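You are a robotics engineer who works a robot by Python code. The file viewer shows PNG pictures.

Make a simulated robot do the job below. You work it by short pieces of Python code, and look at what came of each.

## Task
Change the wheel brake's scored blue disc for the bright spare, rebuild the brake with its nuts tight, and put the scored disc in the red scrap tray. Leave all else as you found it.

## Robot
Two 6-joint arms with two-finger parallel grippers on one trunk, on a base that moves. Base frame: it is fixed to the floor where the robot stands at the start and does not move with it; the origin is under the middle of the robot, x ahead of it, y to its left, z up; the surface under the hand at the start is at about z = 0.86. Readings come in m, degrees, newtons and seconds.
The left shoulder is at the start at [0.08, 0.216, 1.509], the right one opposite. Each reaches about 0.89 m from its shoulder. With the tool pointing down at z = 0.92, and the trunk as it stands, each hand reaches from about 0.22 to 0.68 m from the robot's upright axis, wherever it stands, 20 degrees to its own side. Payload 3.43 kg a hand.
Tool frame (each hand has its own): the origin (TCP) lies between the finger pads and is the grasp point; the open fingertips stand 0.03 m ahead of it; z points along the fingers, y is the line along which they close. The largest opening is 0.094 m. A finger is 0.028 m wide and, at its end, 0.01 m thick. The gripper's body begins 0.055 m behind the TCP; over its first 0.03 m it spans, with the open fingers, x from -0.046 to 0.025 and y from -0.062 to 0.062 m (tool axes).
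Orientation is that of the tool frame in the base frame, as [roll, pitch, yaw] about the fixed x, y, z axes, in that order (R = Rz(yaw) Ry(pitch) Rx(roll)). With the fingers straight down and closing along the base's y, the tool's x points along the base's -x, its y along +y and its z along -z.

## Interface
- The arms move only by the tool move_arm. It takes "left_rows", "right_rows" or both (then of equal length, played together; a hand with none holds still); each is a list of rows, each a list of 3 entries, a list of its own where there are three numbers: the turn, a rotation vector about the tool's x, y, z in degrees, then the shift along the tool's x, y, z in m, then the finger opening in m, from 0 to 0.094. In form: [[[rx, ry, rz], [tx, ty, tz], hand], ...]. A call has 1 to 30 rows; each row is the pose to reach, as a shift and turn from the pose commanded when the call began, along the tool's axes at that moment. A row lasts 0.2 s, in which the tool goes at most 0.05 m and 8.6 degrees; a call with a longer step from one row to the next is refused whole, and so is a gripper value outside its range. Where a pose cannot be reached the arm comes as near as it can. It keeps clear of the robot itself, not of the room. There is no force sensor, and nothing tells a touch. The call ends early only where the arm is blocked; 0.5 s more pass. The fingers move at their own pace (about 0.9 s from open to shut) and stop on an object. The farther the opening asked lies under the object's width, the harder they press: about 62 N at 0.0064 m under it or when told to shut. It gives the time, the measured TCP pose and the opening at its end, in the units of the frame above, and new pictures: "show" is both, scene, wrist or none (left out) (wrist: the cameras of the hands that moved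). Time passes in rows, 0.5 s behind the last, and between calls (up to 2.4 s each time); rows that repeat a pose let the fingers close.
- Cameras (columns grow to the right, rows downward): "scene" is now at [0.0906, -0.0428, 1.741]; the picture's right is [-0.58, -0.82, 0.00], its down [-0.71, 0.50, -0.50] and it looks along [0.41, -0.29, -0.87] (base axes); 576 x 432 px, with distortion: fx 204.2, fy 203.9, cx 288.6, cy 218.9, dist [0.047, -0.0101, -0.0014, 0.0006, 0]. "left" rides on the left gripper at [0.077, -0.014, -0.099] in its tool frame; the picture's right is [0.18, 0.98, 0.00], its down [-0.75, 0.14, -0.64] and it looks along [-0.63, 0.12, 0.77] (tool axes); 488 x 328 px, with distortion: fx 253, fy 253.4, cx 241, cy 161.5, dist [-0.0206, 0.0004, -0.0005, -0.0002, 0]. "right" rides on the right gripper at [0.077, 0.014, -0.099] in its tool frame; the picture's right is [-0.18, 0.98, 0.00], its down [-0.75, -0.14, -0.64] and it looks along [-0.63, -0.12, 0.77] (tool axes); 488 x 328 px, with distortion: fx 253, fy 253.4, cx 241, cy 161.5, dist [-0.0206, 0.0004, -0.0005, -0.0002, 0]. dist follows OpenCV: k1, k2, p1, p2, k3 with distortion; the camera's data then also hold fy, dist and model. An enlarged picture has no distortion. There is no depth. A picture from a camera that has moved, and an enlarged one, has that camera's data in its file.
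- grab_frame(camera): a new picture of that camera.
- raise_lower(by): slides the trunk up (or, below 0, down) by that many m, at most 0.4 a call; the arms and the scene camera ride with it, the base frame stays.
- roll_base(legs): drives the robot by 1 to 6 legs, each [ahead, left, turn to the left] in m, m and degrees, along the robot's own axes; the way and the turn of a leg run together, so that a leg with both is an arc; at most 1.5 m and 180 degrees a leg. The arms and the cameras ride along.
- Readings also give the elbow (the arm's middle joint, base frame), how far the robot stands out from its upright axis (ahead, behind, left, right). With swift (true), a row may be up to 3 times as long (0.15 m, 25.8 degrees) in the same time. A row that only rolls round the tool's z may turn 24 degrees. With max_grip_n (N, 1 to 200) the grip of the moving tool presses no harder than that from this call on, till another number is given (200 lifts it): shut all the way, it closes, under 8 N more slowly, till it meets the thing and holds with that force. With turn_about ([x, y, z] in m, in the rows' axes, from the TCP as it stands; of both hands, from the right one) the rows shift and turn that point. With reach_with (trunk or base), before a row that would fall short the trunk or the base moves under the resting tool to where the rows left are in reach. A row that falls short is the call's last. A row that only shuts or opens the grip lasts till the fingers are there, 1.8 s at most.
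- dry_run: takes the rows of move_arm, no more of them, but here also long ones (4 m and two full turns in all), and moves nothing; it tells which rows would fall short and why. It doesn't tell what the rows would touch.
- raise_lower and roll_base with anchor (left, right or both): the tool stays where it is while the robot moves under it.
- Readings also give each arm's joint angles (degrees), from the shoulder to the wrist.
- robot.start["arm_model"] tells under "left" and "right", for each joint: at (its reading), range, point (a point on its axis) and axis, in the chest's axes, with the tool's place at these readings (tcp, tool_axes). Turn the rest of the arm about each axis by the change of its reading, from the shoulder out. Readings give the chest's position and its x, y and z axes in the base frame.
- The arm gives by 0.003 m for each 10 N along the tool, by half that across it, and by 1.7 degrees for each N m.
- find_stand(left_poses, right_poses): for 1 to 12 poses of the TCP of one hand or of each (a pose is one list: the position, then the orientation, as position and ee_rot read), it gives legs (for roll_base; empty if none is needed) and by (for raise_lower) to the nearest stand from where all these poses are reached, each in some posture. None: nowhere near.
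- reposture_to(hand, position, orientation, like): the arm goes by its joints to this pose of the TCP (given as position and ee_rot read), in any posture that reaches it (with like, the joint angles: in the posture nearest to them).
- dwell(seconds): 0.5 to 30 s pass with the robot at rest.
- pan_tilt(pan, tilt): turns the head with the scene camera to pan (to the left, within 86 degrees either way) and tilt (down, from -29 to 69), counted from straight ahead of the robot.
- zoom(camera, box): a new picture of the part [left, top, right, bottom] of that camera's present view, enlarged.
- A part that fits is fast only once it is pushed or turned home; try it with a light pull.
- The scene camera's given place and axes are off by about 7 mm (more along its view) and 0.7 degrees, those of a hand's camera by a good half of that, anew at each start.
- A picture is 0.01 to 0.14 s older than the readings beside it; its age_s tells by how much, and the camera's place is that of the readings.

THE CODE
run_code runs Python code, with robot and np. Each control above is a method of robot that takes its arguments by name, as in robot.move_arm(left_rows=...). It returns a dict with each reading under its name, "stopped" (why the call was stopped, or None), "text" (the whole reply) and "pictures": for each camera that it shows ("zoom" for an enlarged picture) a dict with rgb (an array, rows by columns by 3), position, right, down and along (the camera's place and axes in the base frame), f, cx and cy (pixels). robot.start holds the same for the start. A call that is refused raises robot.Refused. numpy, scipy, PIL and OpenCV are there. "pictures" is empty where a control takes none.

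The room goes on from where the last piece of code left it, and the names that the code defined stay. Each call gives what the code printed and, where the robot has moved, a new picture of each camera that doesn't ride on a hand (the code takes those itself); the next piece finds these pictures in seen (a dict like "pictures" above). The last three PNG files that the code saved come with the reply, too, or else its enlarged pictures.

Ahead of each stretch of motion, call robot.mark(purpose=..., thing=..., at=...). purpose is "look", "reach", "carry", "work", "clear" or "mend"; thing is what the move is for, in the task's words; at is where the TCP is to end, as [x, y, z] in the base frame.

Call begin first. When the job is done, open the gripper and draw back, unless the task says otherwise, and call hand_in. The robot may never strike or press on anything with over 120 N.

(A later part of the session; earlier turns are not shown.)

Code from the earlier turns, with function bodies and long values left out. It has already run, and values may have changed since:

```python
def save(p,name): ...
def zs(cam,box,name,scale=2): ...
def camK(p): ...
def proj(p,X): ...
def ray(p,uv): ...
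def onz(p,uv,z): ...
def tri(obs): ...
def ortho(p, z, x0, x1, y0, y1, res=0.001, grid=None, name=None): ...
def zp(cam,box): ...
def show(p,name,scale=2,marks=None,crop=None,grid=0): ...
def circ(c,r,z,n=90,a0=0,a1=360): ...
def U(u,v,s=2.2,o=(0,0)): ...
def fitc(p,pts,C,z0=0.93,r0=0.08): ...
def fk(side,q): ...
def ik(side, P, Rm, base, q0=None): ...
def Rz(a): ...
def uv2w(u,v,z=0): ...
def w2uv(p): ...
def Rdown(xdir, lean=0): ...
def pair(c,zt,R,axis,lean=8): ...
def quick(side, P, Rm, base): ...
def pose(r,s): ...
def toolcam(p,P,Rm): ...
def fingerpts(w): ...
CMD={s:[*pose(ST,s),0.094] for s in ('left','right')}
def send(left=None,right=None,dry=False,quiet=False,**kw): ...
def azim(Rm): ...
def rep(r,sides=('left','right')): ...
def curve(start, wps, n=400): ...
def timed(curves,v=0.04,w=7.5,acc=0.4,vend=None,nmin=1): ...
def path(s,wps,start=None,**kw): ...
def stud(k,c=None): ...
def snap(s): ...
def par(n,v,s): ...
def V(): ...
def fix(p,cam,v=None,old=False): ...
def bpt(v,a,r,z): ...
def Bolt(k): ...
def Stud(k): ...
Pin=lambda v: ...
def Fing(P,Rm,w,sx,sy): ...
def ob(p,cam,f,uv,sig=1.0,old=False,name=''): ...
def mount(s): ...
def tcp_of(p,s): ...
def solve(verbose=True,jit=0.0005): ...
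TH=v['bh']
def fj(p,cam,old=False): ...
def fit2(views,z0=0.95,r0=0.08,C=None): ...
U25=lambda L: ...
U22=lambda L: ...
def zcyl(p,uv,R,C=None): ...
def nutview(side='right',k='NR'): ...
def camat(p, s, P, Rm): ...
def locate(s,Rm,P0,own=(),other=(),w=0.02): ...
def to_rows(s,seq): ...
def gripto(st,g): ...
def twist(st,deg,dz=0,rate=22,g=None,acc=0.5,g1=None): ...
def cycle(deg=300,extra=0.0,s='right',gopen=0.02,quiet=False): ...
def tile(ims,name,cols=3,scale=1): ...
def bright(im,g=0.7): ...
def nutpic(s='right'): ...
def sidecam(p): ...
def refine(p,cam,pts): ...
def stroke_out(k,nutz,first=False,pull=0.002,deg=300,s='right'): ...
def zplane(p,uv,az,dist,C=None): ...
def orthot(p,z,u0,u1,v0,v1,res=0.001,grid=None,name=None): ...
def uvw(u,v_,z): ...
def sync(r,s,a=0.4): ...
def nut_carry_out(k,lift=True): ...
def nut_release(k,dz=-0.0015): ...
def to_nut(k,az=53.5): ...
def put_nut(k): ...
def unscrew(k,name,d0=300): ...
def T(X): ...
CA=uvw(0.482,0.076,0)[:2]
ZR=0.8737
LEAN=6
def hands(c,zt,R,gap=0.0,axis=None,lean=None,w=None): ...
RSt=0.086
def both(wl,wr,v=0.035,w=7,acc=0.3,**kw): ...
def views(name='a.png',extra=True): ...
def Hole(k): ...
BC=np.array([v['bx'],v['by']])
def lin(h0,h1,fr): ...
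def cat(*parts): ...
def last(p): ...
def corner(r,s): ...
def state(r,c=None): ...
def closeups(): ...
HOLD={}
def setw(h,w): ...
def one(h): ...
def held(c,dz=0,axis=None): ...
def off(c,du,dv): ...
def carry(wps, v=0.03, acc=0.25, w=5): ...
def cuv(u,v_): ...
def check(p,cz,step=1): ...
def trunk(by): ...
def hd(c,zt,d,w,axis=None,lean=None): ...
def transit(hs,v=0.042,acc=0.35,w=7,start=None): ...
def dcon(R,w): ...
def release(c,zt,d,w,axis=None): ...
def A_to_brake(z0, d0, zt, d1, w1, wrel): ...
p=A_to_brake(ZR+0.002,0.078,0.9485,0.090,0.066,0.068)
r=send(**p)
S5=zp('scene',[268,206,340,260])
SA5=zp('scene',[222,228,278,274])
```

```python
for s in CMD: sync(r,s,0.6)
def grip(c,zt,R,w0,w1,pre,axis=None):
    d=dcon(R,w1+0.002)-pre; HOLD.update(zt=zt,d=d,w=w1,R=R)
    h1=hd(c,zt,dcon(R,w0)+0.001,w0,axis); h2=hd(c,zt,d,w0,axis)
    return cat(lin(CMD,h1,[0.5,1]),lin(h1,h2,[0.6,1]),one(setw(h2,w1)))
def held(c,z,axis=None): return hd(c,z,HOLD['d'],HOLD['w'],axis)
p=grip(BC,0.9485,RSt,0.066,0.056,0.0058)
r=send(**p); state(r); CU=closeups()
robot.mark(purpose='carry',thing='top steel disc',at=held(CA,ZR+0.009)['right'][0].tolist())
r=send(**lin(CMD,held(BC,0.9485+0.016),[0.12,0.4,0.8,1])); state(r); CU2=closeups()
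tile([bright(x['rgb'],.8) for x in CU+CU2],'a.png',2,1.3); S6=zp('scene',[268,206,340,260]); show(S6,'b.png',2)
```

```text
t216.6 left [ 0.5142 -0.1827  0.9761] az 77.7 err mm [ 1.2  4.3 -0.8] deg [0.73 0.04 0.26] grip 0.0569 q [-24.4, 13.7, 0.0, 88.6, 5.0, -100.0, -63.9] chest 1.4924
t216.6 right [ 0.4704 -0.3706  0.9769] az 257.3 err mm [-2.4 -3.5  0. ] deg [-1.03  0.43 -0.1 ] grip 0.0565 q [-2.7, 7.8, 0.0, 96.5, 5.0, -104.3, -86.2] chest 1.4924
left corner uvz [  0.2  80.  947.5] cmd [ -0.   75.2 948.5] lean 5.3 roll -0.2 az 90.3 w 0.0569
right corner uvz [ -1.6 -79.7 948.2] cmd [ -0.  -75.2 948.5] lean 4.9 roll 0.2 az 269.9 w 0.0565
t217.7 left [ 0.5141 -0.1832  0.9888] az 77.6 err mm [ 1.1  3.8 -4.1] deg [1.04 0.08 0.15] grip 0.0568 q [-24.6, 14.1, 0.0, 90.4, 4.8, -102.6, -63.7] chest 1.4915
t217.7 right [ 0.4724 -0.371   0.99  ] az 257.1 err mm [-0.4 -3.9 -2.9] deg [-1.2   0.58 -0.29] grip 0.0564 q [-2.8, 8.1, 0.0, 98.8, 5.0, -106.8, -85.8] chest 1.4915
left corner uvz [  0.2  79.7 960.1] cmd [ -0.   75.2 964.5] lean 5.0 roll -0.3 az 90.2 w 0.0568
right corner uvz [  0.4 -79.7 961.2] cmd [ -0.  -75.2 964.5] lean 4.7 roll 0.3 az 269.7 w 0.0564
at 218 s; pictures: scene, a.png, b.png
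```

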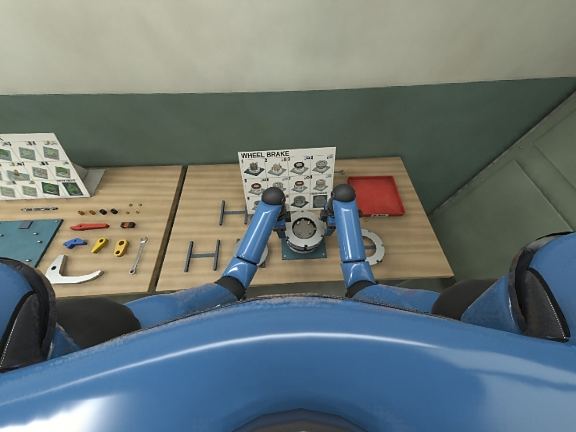

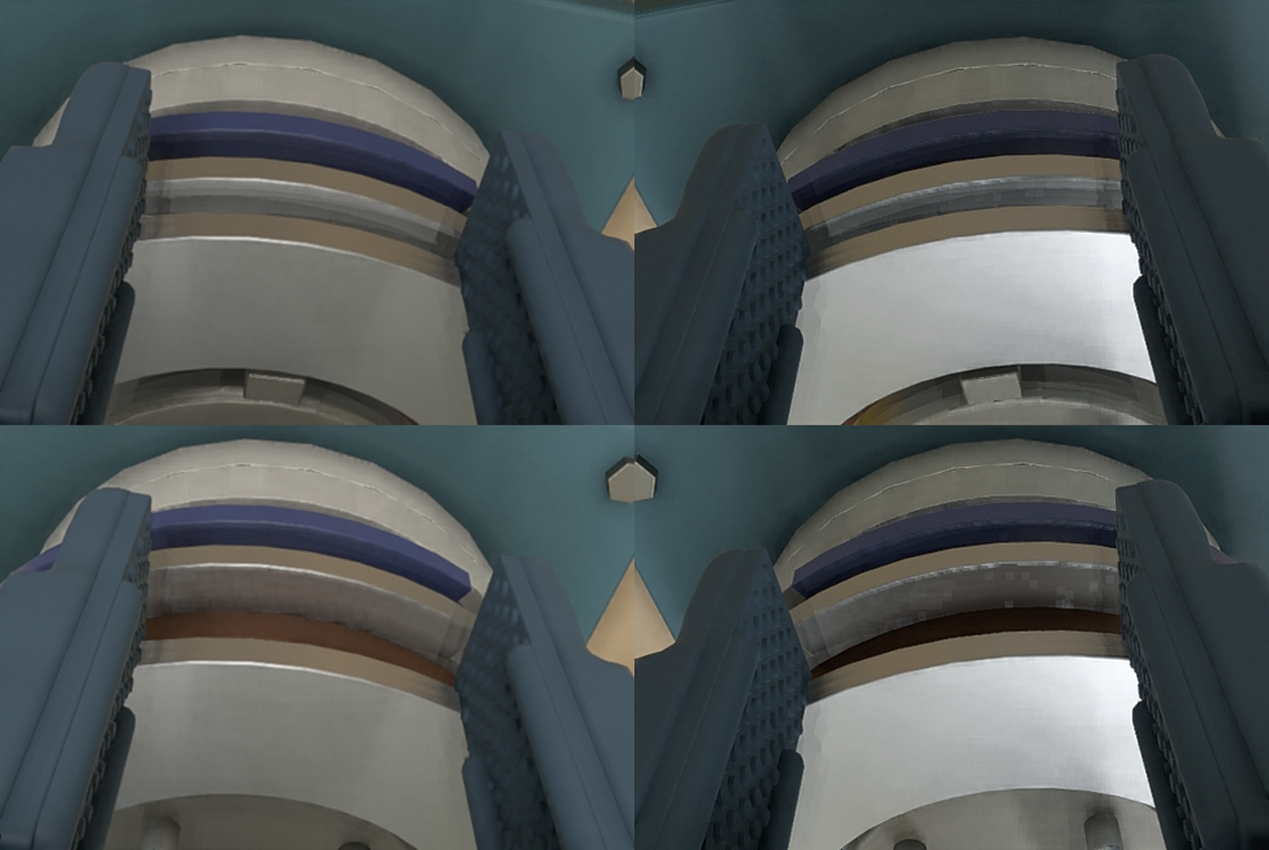

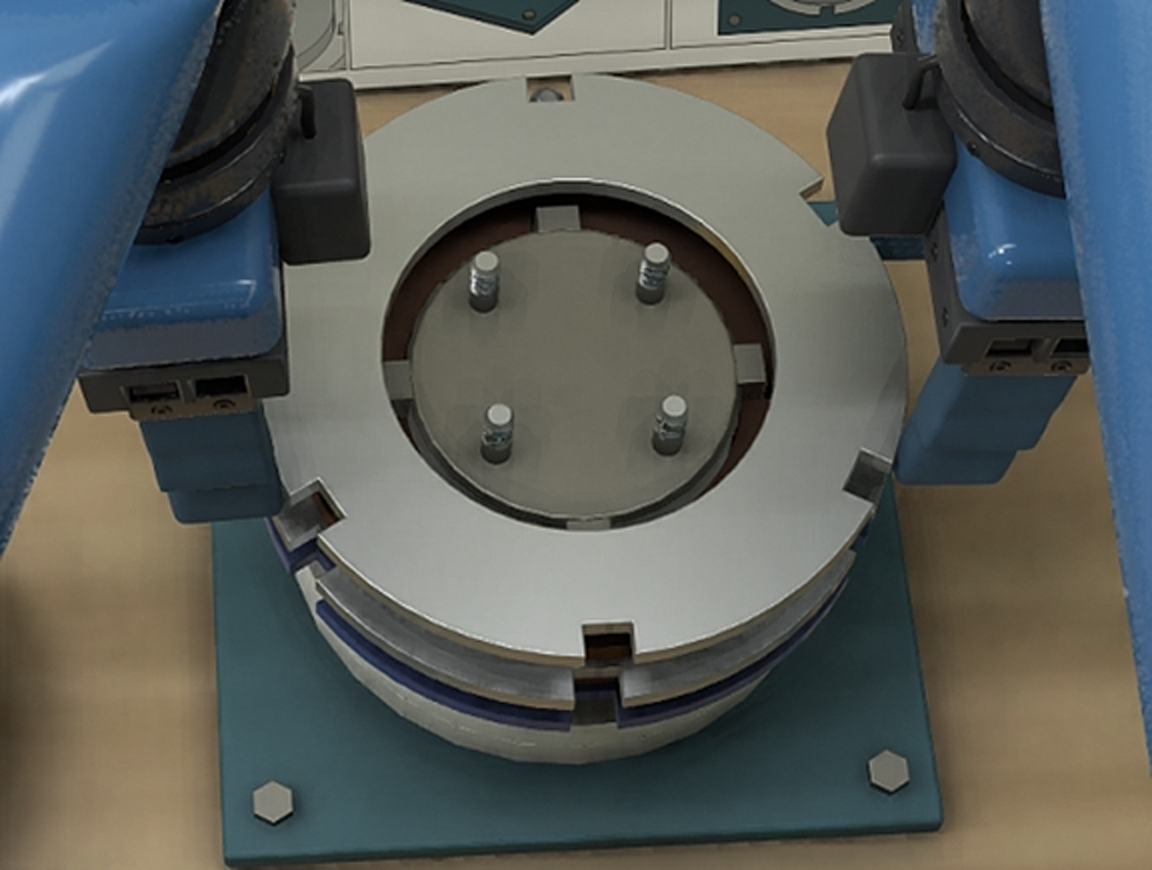

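```python
CP=off(CA,0,-0.0012)
def to_A(zend,c0=None,zup=0.989):
    c0=BC if c0 is None else c0
    return carry([(c0,zup,None),(cuv(0.543,-0.12),0.9975,None),(cuv(0.53,0.015),0.996,None),(cuv(0.495,0.069),max(0.945,zend+0.045),None),(CP,zend+0.022,None),(CP,zend,None)],acc=0.22)
p=to_A(0.8828); check(p,1.492,2)
r=send(**p); state(r,CA); CU=closeups(); zs('scene',[205,215,300,286],'b.png')
```

```text
1.492 {'left': 'wrist -112.7 elbow 91.7 q7 -98..-63 err 0.0000', 'right': 'wrist -111.5 elbow 80.0 q7 -86..-53 err 0.0000'}
t221.5 left [0.5074 0.0627 0.9088] az 77.6 err mm [ 0.6  4.7 -2.4] deg [ 0.68 -0.15  0.18] grip 0.0564 q [9.1, -2.1, 0.0, 96.1, 5.2, -94.6, -98.0] chest 1.4924
t221.5 right [ 0.464  -0.1274  0.9106] az 257.1 err mm [-2.6 -5.4 -0.6] deg [-1.22  0.48 -0.3 ] grip 0.0563 q [-36.9, 11.4, 0.0, 79.9, 3.9, -88.6, -53.2] chest 1.4924
left corner uvz [ -0.4  79.  880.2] cmd [  0.   74.  882.8] lean 5.3 roll 0.0 az 90.2 w 0.0564
right corner uvz [ -1.4 -82.9 881.8] cmd [ -0.  -76.4 882.8] lean 4.7 roll 0.2 az 269.7 w 0.0563
at 222 s; pictures: scene, a.png, b.png
```

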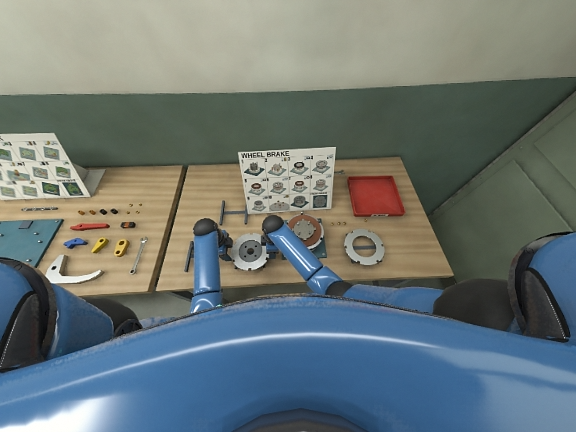

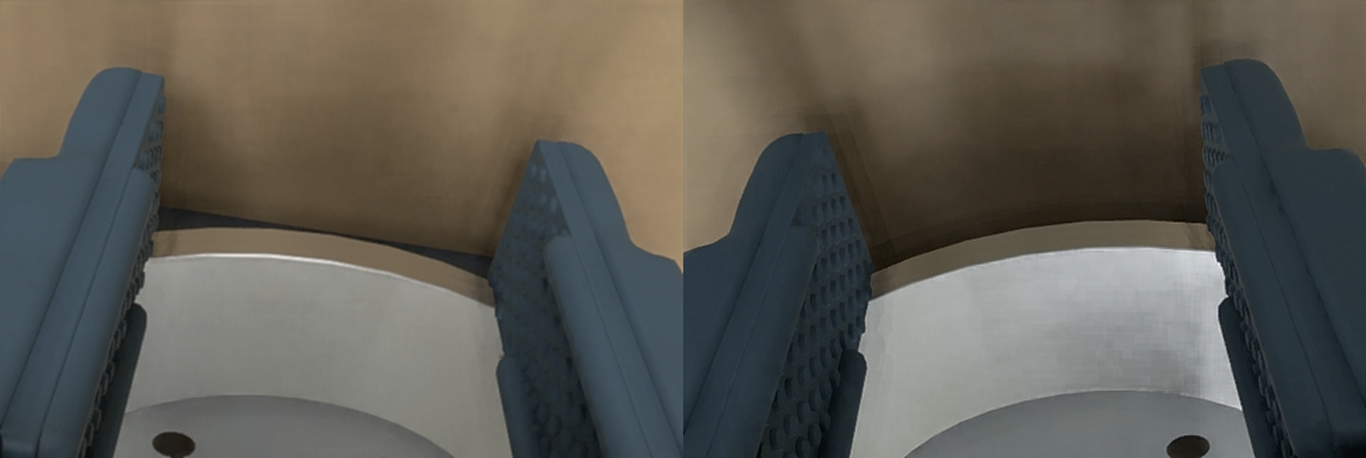

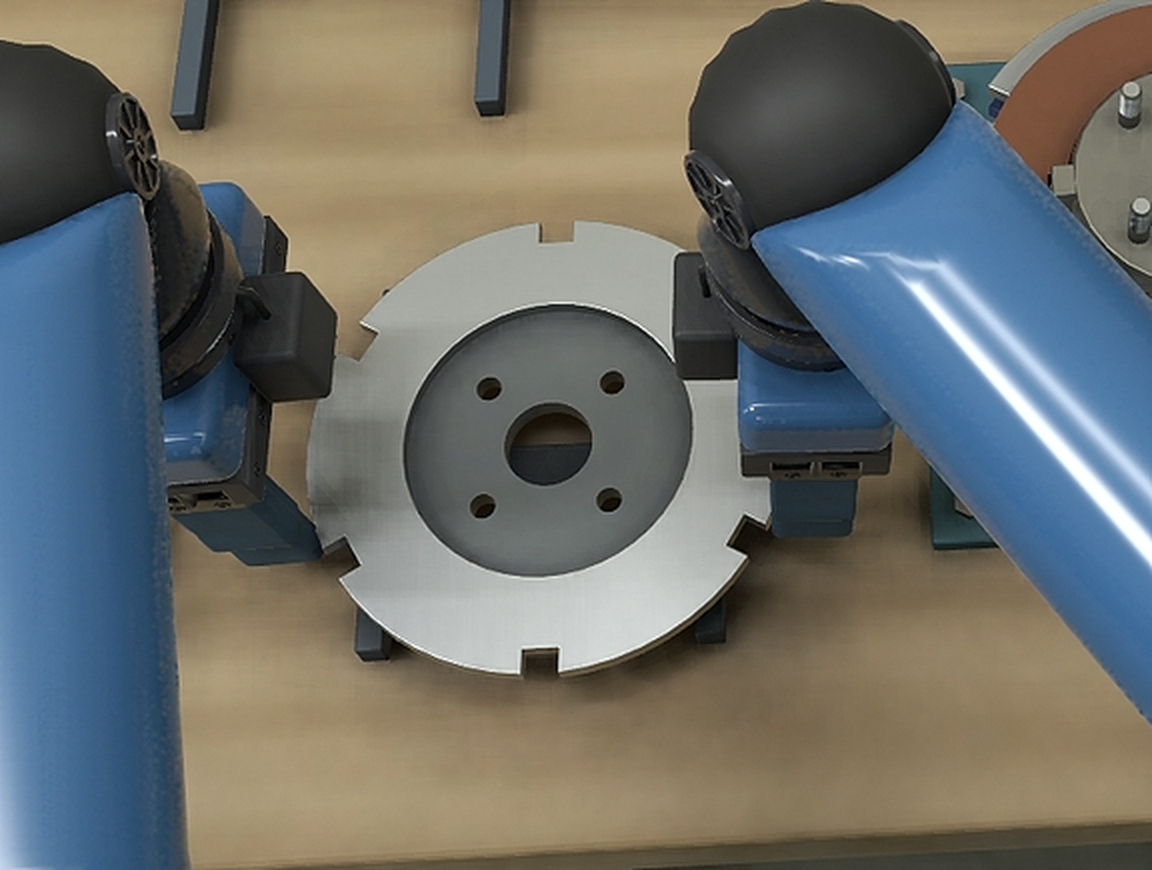

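```python
def A_to_brake(z0,d0,zt,d1,w1,wrel):
    rel=lin(CMD,hd(CP,z0+0.001,d0,wrel),[0.2,0.6,1])
    return cat(rel,transit([hd(CP,z0+0.025,d0+0.003,wrel),hd(cuv(0.495,0.072),max(0.955,z0+0.04),max(0.092,d0),w1),hd(cuv(0.53,0.02),0.994,0.094,w1),hd(cuv(0.543,-0.125),0.995,0.095,w1),hd(BC,0.975,max(d1,0.094),w1),hd(BC,zt+0.008,d1+0.002,w1),hd(BC,zt,d1,w1)],start=last(rel)))
robot.mark(purpose='reach',thing='upper brown disc',at=hd(BC,0.945,0.08,0.08)['right'][0].tolist())
r=send(**A_to_brake(0.8828,0.091,0.945,0.080,0.08,0.058)); state(r)
S7=zp('scene',[268,206,340,260]); show(S7,'b.png',2.2,grid=50)
L7=zp('left',[110,35,370,225]); R7=zp('right',[110,35,370,225])
ims=[]
for s,p in (('left',L7),('right',R7)):
    q=camat(p,s,*pose(r,s)); show(q,s+'.png',2.2,marks=[(circ(BC,0.075,0.9497,200),(255,0,0)),(circ(BC,0.075,0.9403,200),(255,255,0)),(circ(BC,0.086,0.9403,200),(0,255,0))])
```

```text
t225.0 left [ 0.5138 -0.1824  0.9735] az 77.5 err mm [-0.2 -0.1  0.1] deg [-0.04 -0.19  0.1 ] grip 0.0803 q [-24.1, 13.3, 0.0, 88.6, 5.6, -99.2, -64.5] chest 1.4922
t225.0 right [ 0.4722 -0.3727  0.9729] az 257.6 err mm [ 0.5 -0.9 -0.5] deg [-0.17  0.14  0.19] grip 0.0799 q [-2.1, 7.7, 0.0, 96.1, 6.0, -103.6, -87.0] chest 1.4922
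left corner uvz [ -0.1  79.9 945.1] cmd [  0.  80. 945.] lean 6.0 roll 0.2 az 90.1 w 0.0803
right corner uvz [  0.5 -80.9 944.5] cmd [  0. -80. 945.] lean 5.8 roll 0.1 az 270.2 w 0.0799
at 225 s; pictures: scene, b.png, left.png, right.png
```

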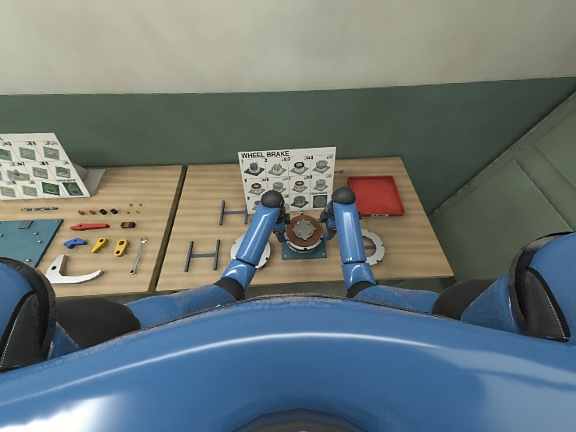

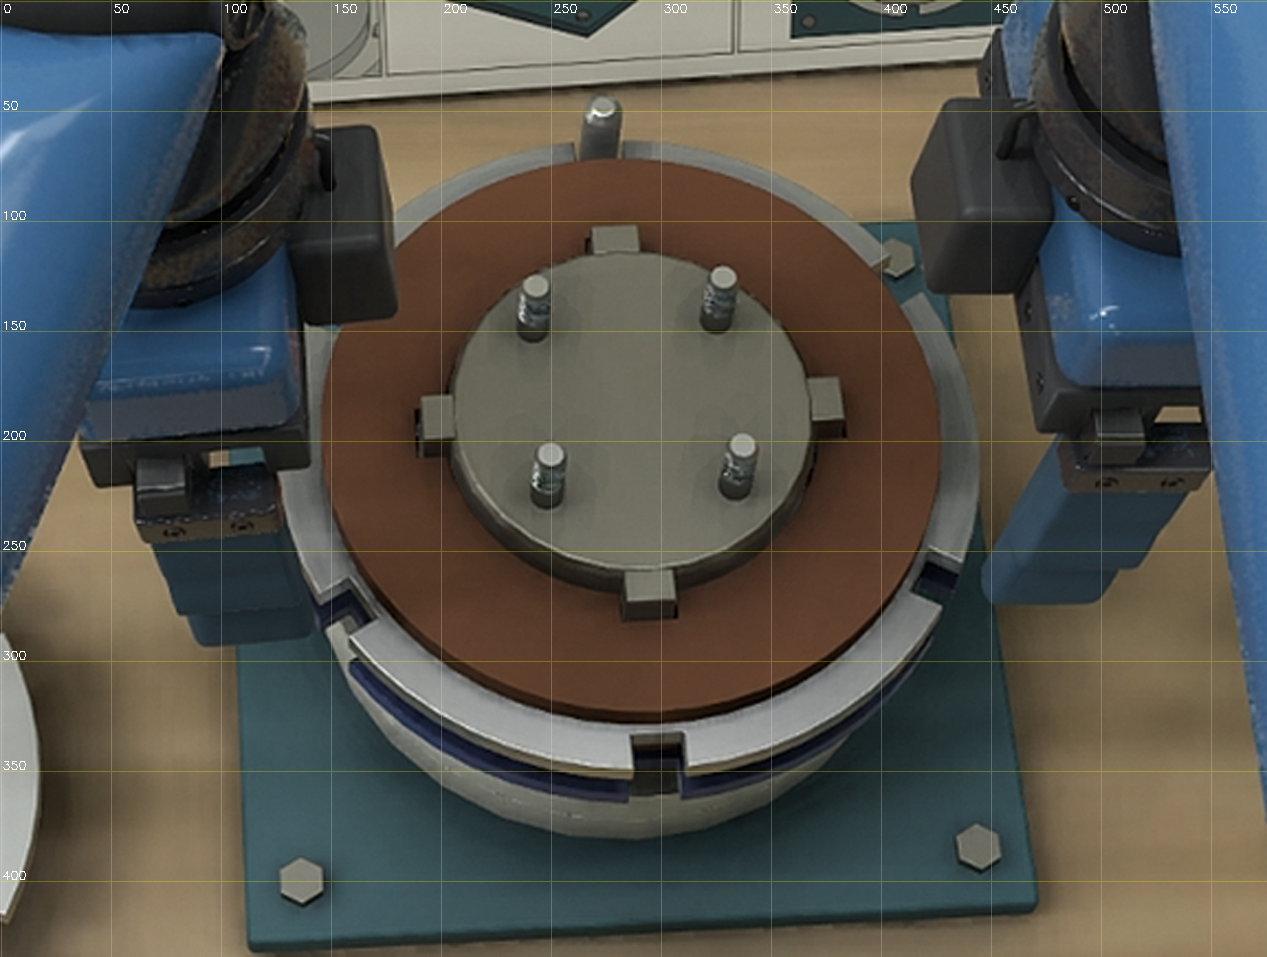

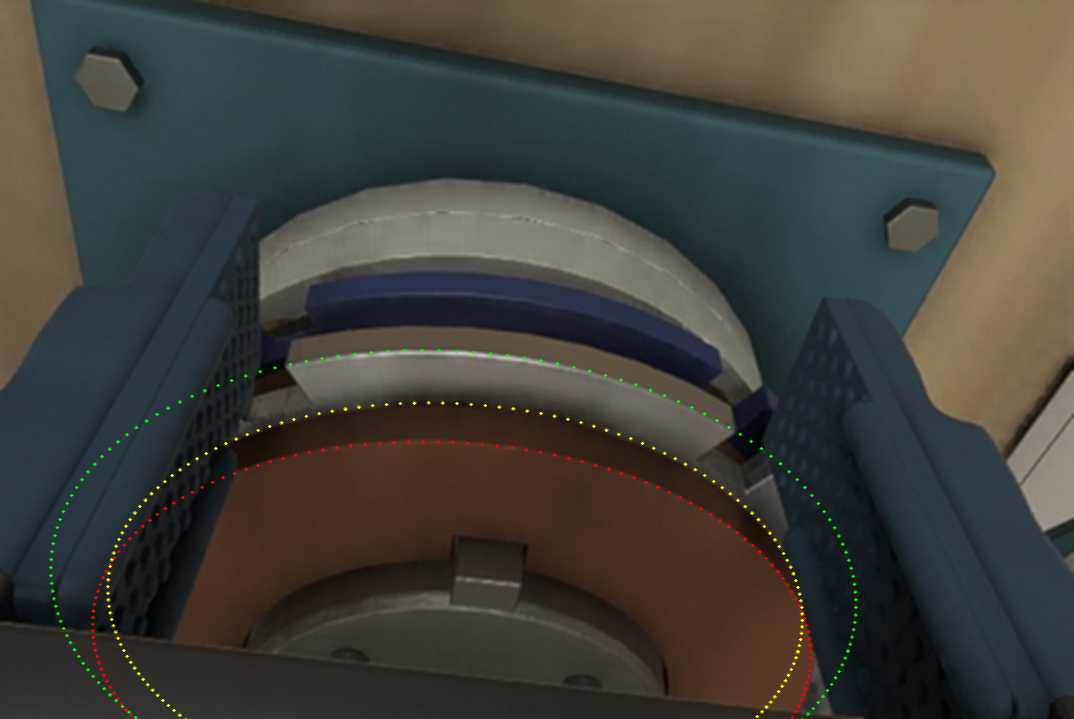

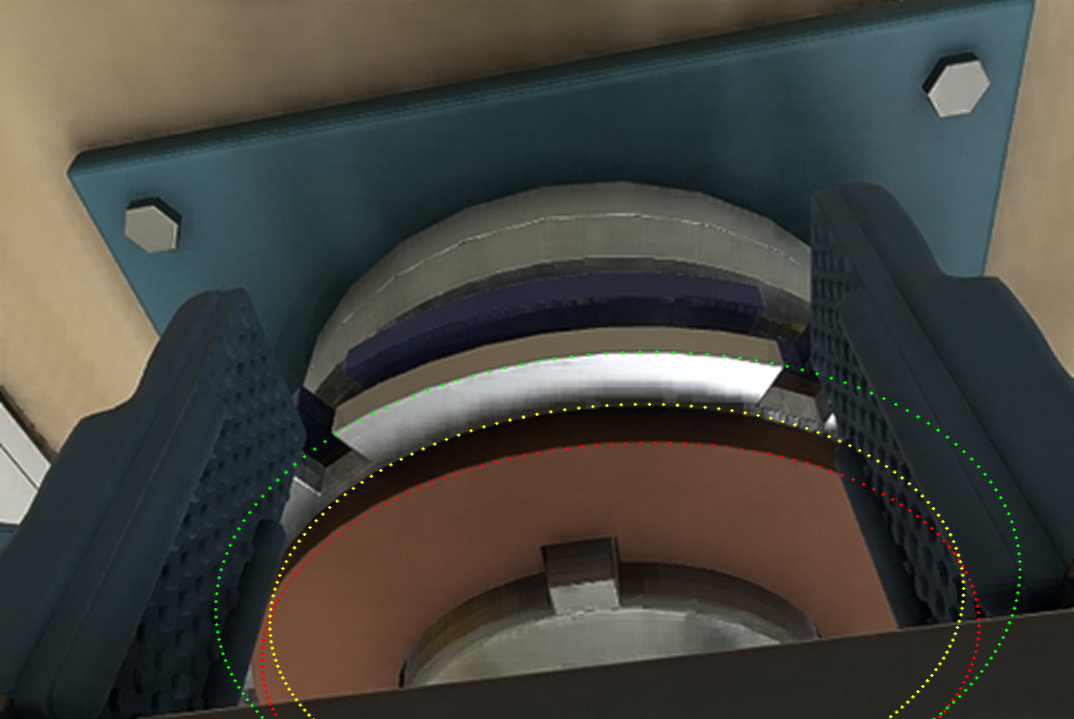

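```python
for s in CMD: sync(r,s,0.4)
r=send(**grip(BC,0.9443,0.075,0.08,0.068,0.0053)); state(r); CU=closeups()
robot.mark(purpose='carry',thing='upper brown disc',at=held(CP,0.894)['right'][0].tolist())
r=send(**lin(CMD,held(BC,0.9443+0.024),[0.08,0.28,0.55,0.82,1])); state(r); CU2=closeups()
tile([bright(x['rgb'],.8) for x in CU+CU2],'a.png',2,1.3); S8=zp('scene',[268,206,340,260]); show(S8,'b.png',2)
```

```text
t226.7 left [ 0.5092 -0.1958  0.9723] az 77.7 err mm [-0.7  5.  -0.4] deg [ 1.02 -0.02  0.26] grip 0.0695 q [-26.2, 14.8, 0.0, 86.4, 4.7, -99.1, -62.4] chest 1.4922
t226.7 right [ 0.4734 -0.3573  0.9717] az 257.1 err mm [-2.5 -4.  -1. ] deg [-0.8   0.08 -0.33] grip 0.0697 q [-4.6, 7.6, 0.0, 95.9, 5.2, -103.1, -84.2] chest 1.4922
left corner uvz [ -1.8  66.3 943.6] cmd [ -0.   61.  944.3] lean 5.0 roll -0.2 az 90.3 w 0.0695
right corner uvz [ -1.4 -65.9 943.1] cmd [ -0.  -61.  944.3] lean 5.2 roll -0.1 az 269.7 w 0.0697
t228.1 left [ 0.5098 -0.1953  0.9935] az 77.7 err mm [-0.1  5.5 -3.2] deg [ 1.29 -0.18  0.27] grip 0.0692 q [-26.4, 15.1, 0.0, 90.0, 4.4, -103.0, -62.1] chest 1.491
t228.1 right [ 0.4738 -0.3566  0.9959] az 257.1 err mm [-2.1 -3.3 -0.8] deg [-1.19  0.17 -0.33] grip 0.0696 q [-4.8, 8.1, 0.0, 99.8, 5.0, -107.3, -83.7] chest 1.491
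left corner uvz [ -1.3  67.1 964.7] cmd [ -0.   61.  968.3] lean 4.7 roll -0.1 az 90.3 w 0.0692
right corner uvz [ -1.2 -65.3 967.2] cmd [ -0.  -61.  968.3] lean 4.8 roll -0.1 az 269.7 w 0.0696
at 228 s; pictures: scene, a.png, b.png
```

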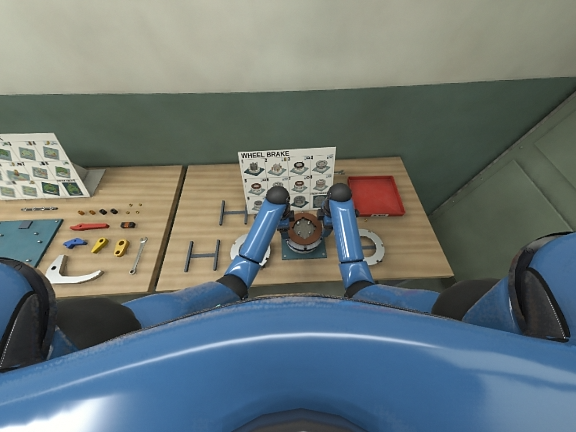

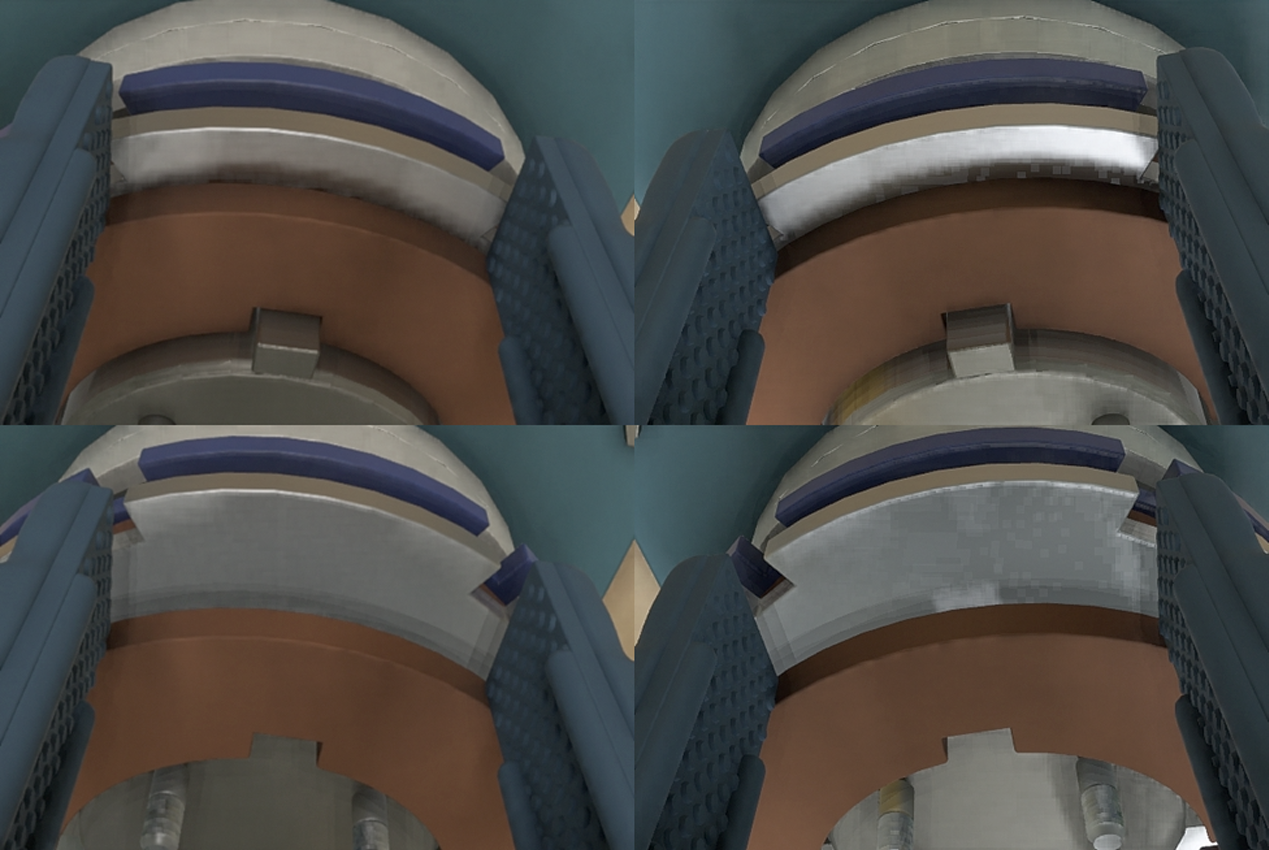

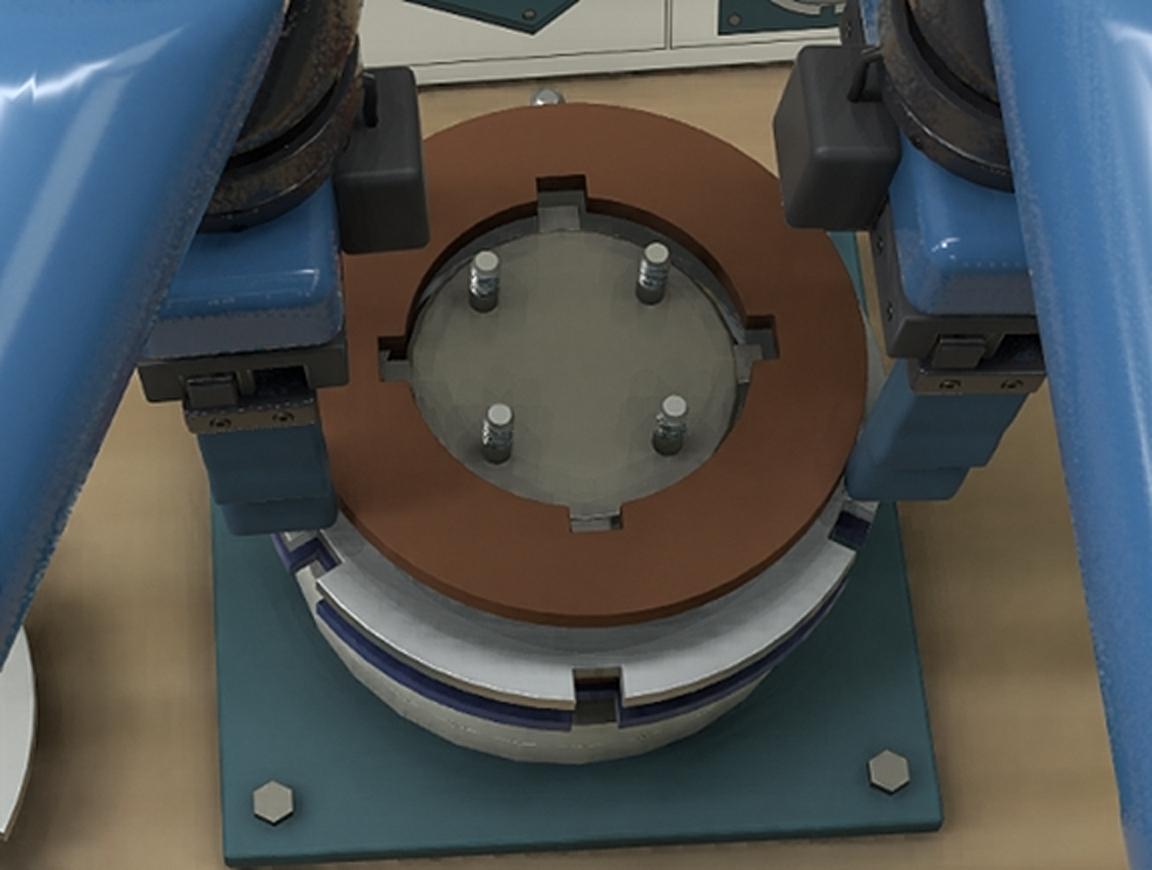

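```python
p=to_A(0.8941,zup=0.992); check(p,1.492,2)
r=send(**p); state(r,CA); CU=closeups(); zs('scene',[205,215,300,286],'b.png')
```

```text
1.492 {'left': 'wrist -112.6 elbow 90.6 q7 -95..-62 err 0.0000', 'right': 'wrist -111.6 elbow 80.0 q7 -84..-52 err 0.0000'}
t231.6 left [0.5035 0.0471 0.9211] az 77.5 err mm [-0.2  2.9 -1.4] deg [ 0.99 -0.63  0.12] grip 0.0686 q [6.5, -2.7, 0.0, 98.9, 4.9, -96.4, -95.5] chest 1.4912
t231.6 right [ 0.4676 -0.1134  0.922 ] az 256.9 err mm [-2.1 -5.2 -0.5] deg [-1.4   0.62 -0.49] grip 0.0687 q [-38.3, 12.7, 0.0, 80.2, 3.8, -90.3, -51.4] chest 1.4912
left corner uvz [ -0.6  63.1 892.4] cmd [  0.   59.8 894.1] lean 4.9 roll 0.4 az 90.1 w 0.0686
right corner uvz [ -0.9 -68.5 893.2] cmd [ -0.  -62.2 894.1] lean 4.5 roll 0.3 az 269.5 w 0.0687
at 232 s; pictures: scene, a.png, b.png
```

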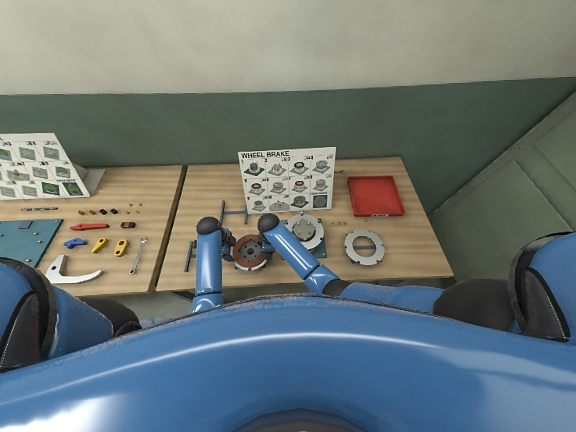

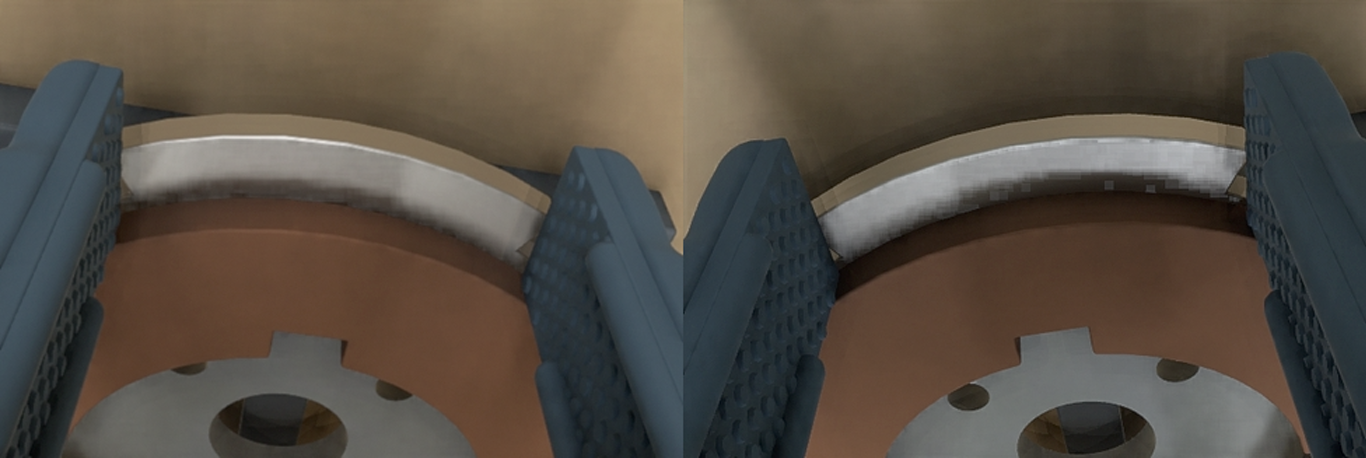

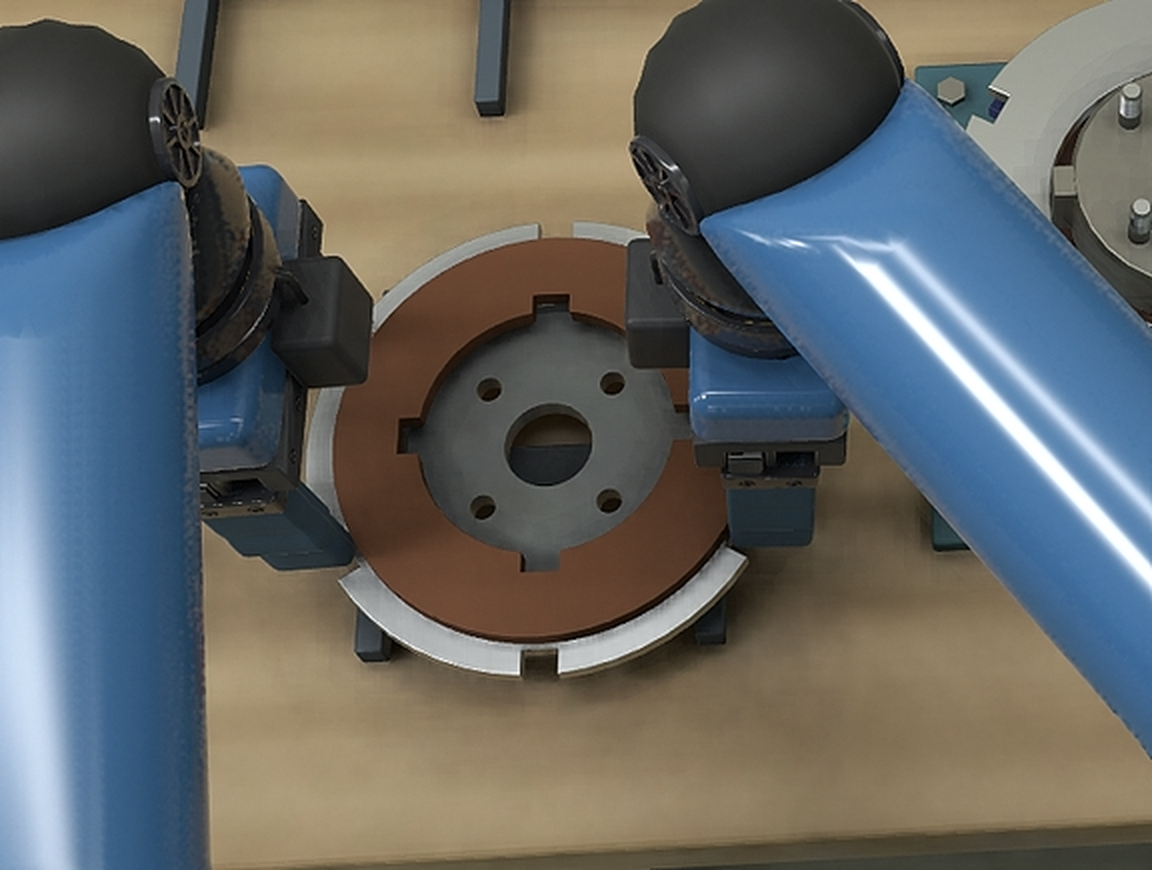

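```python
def okgrip(r,dexp,tol=0.0025):
    d=np.linalg.norm(corner(r,'left')-corner(r,'right'))/2; print('half span %.4f'%d); assert abs(d-dexp)<tol
robot.mark(purpose='reach',thing='middle steel disc',at=hd(BC,0.9328,0.08,0.066)['right'][0].tolist())
r=send(**A_to_brake(0.8941,0.078,0.9328,0.089,0.066,0.07)); state(r)
for s in CMD: sync(r,s,0.5)
r=send(**grip(BC,0.9328,RSt,0.066,0.056,0.0060)); state(r); okgrip(r,0.080); CU=closeups()
robot.mark(purpose='carry',thing='middle steel disc',at=held(CP,0.8986)['right'][0].tolist())
r=send(**carry([(BC,0.9645,None)],v=0.01,acc=0.4)); state(r); CU2=closeups()
tile([bright(x['rgb'],.8) for x in CU+CU2],'a.png',2,1.3); S9=zp('scene',[268,206,340,260]); show(S9,'b.png',2)
```

```text
t235.1 left [ 0.5145 -0.1737  0.9604] az 77.6 err mm [-1.5 -0.2 -0.8] deg [-0.12 -0.08  0.19] grip 0.0658 q [-23.1, 12.6, 0.0, 87.4, 5.6, -97.4, -65.6] chest 1.492
t235.1 right [ 0.4692 -0.3818  0.9607] az 257.5 err mm [-0.6 -1.2 -0.5] deg [-0.04 -0.19  0.06] grip 0.0659 q [-0.6, 7.3, 0.0, 94.3, 6.1, -101.3, -88.5] chest 1.492
left corner uvz [ -1.3  88.5 932.1] cmd [  0.   89.  932.8] lean 6.1 roll 0.1 az 90.2 w 0.0658
right corner uvz [ -0.2 -90.3 932.3] cmd [  0.  -89.  932.8] lean 6.0 roll -0.2 az 270.1 w 0.0659
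t236.6 left [ 0.5146 -0.1815  0.961 ] az 77.5 err mm [ 1.7  5.7 -0.2] deg [0.67 0.26 0.04] grip 0.0562 q [-24.3, 13.6, 0.0, 86.0, 5.0, -97.6, -64.5] chest 1.492
t236.6 right [ 0.4726 -0.3703  0.9612] az 257.4 err mm [-0.2 -3.4  0. ] deg [-0.95  0.32 -0.01] grip 0.0568 q [-2.7, 7.6, 0.0, 94.2, 5.2, -101.6, -86.5] chest 1.492
left corner uvz [  0.2  81.2 932.5] cmd [ -0.   75.  932.8] lean 5.4 roll -0.4 az 90.1 w 0.0562
right corner uvz [  0.5 -78.9 932.5] cmd [  0.  -75.  932.8] lean 5.0 roll 0.1 az 270.0 w 0.0568
half span 0.0800
t238.1 left [ 0.5141 -0.1823  0.9886] az 77.4 err mm [ 1.2  4.9 -4.3] deg [ 1.04  0.07 -0.05] grip 0.0559 q [-24.5, 14.2, 0.0, 90.4, 4.8, -102.6, -64.1] chest 1.4916
t238.1 right [ 0.4717 -0.3709  0.9904] az 257.3 err mm [-1.1 -4.  -2.5] deg [-1.11  0.55 -0.09] grip 0.0565 q [-2.7, 8.2, 0.0, 98.7, 5.1, -106.9, -85.9] chest 1.4916
left corner uvz [ -0.1  80.5 959.9] cmd [ -0.   75.  964.5] lean 5.0 roll -0.3 az 90.0 w 0.0559
right corner uvz [ -0.4 -79.8 961.7] cmd [  0.  -75.  964.5] lean 4.8 roll 0.3 az 269.9 w 0.0565
at 238 s; pictures: scene, a.png, b.png
```

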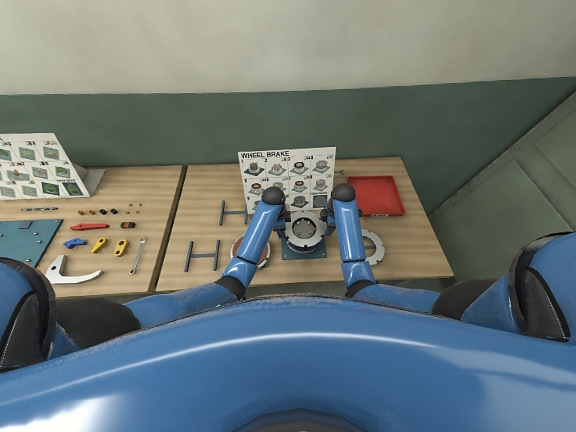

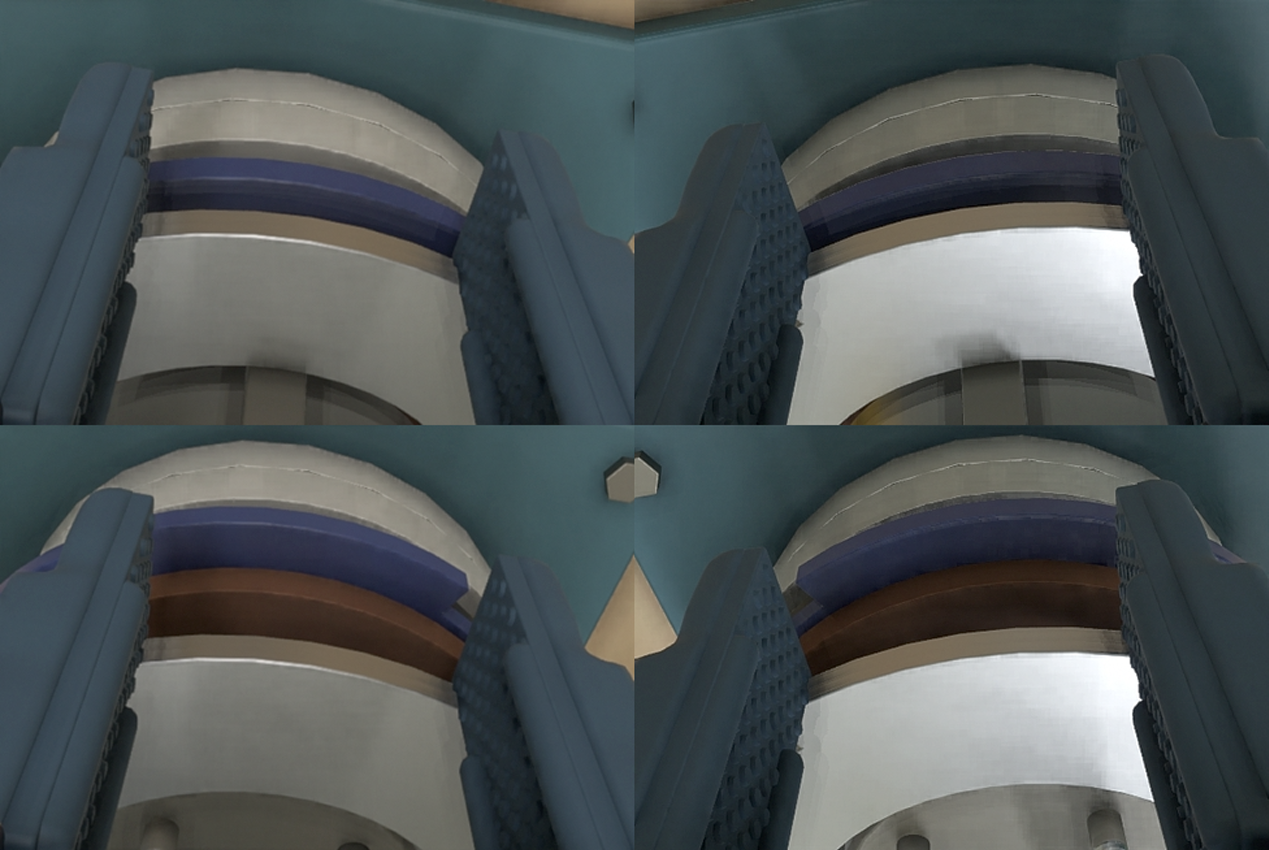

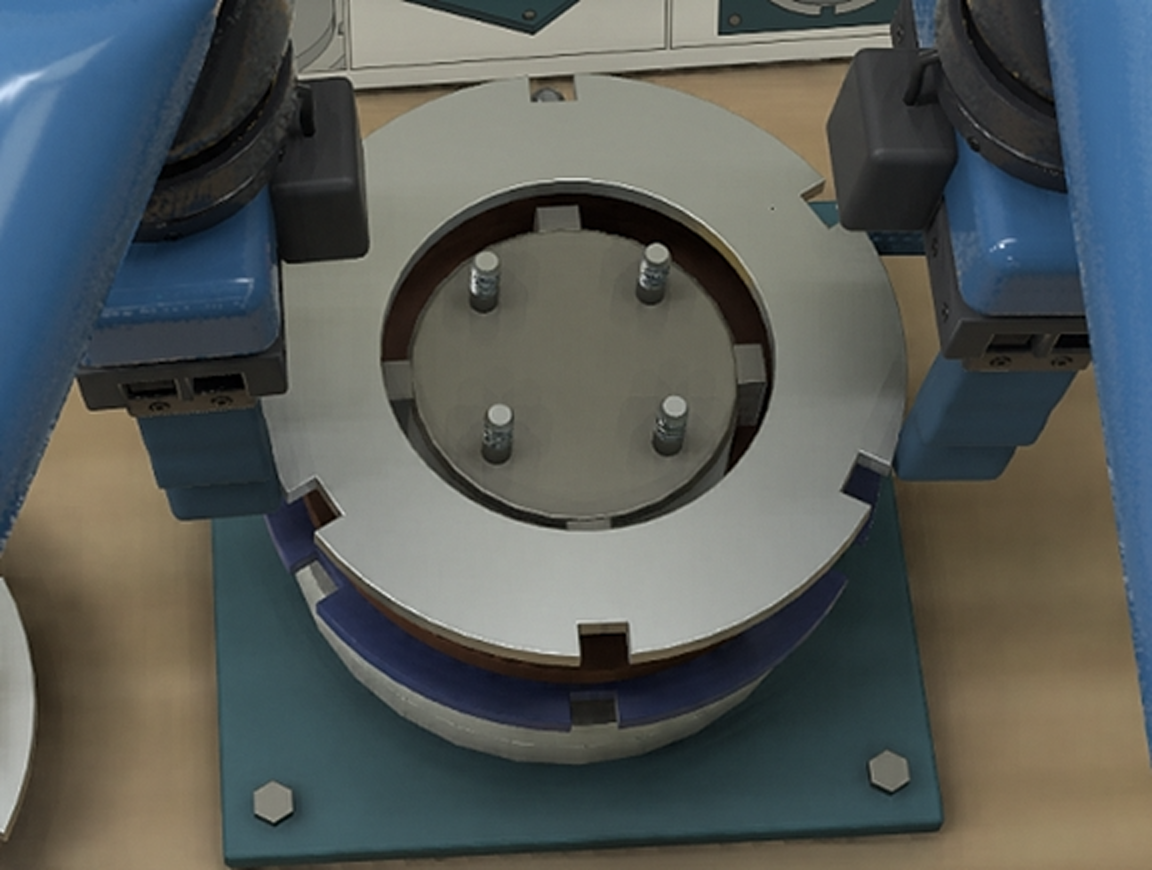

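```python
r=send(**to_A(0.8986)); state(r,CA); okgrip(r,0.0803); SP2=zp('scene',[205,215,300,286]); show(SP2,'c.png',1.5)
assert min(corner(r,s)[2] for s in CMD)<0.8995 and max(corner(r,s)[2] for s in CMD)>0.8955
robot.mark(purpose='reach',thing='lower brown disc',at=hd(BC,0.9286,0.08,0.08)['right'][0].tolist())
r=send(**A_to_brake(0.8986,0.091,0.9292,0.078,0.08,0.058)); state(r)
for s in CMD: sync(r,s,0.5)
r=send(**grip(BC,0.9286,0.075,0.08,0.068,0.0053)); state(r); okgrip(r,0.066); CU=closeups()
robot.mark(purpose='carry',thing='lower brown disc',at=held(CP,0.91)['right'][0].tolist())
r=send(**carry([(BC,0.9683,None)],v=0.01,acc=0.4)); state(r); CU2=closeups()
tile([bright(x['rgb'],.8) for x in CU+CU2],'a.png',2,1.3); S10=zp('scene',[268,206,340,260]); show(S10,'b.png',2)
```

```text
t241.7 left [0.5066 0.0629 0.9261] az 77.5 err mm [-0.2  5.1 -0.9] deg [ 0.62 -0.44  0.11] grip 0.0561 q [9.1, -2.2, 0.0, 99.2, 5.3, -97.6, -98.1] chest 1.4912
t241.7 right [ 0.4661 -0.1269  0.9271] az 257.2 err mm [-0.6 -5.1  0.1] deg [-1.29  0.19 -0.23] grip 0.0561 q [-36.9, 11.3, 0.0, 83.2, 3.7, -91.6, -53.0] chest 1.4912
left corner uvz [ -1.1  79.  897.5] cmd [  0.   73.8 898.6] lean 5.3 roll 0.3 az 90.1 w 0.0561
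right corner uvz [  0.7 -81.9 898.3] cmd [  0.  -76.2 898.6] lean 4.7 roll -0.1 az 269.8 w 0.0561
half span 0.0805
t245.2 left [ 0.5148 -0.1828  0.9567] az 77.4 err mm [ 1.2  1.5 -0.9] deg [-0.12 -0.08 -0.01] grip 0.0799 q [-24.2, 13.4, 0.0, 85.6, 5.6, -96.4, -64.6] chest 1.4908
t245.2 right [ 0.473  -0.3695  0.9584] az 257.5 err mm [0.8 0.3 0.8] deg [-0.02 -0.1   0.07] grip 0.0801 q [-2.5, 7.4, 0.0, 93.7, 6.1, -100.8, -86.9] chest 1.4908
left corner uvz [  0.9  79.7 928.4] cmd [  0.   78.  929.2] lean 6.1 roll 0.1 az 90.0 w 0.0799
right corner uvz [  0.8 -77.5 930. ] cmd [  0.  -78.  929.2] lean 6.0 roll -0.1 az 270.1 w 0.0801
t247.1 left [ 0.5114 -0.1959  0.9557] az 77.6 err mm [ 1.5  4.9 -1.3] deg [1.04 0.08 0.15] grip 0.0689 q [-26.1, 14.8, 0.0, 83.7, 4.7, -96.5, -62.8] chest 1.4903
t247.1 right [ 0.475  -0.3567  0.9575] az 257.1 err mm [-0.9 -3.4  0.5] deg [-1.39  0.21 -0.33] grip 0.0696 q [-4.9, 7.4, 0.0, 93.7, 4.6, -100.6, -84.3] chest 1.4903
left corner uvz [  0.3  66.7 927. ] cmd [ -0.   61.  928.6] lean 5.0 roll -0.3 az 90.2 w 0.0689
right corner uvz [  0.  -65.3 928.7] cmd [ -0.  -61.  928.6] lean 4.6 roll -0.1 az 269.7 w 0.0696
half span 0.0660
t249.0 left [ 0.5113 -0.1953  0.9938] az 77.4 err mm [ 1.4  5.5 -2.9] deg [ 1.26  0.13 -0.06] grip 0.0689 q [-26.3, 15.3, 0.0, 89.7, 4.5, -103.1, -62.3] chest 1.4918
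t249.0 right [ 0.474  -0.3581  0.9948] az 256.9 err mm [-1.9 -4.8 -1.9] deg [-1.56  0.36 -0.52] grip 0.0696 q [-5.0, 8.1, 0.0, 99.6, 4.6, -107.1, -83.5] chest 1.4918
left corner uvz [ -0.   67.3 965.1] cmd [ -0.   61.  968.3] lean 4.8 roll -0.4 az 90.0 w 0.0689
right corner uvz [ -0.6 -67.  966. ] cmd [ -0.  -61.  968.3] lean 4.4 roll -0.0 az 269.5 w 0.0696
at 249 s; pictures: scene, c.png, a.png, b.png
```

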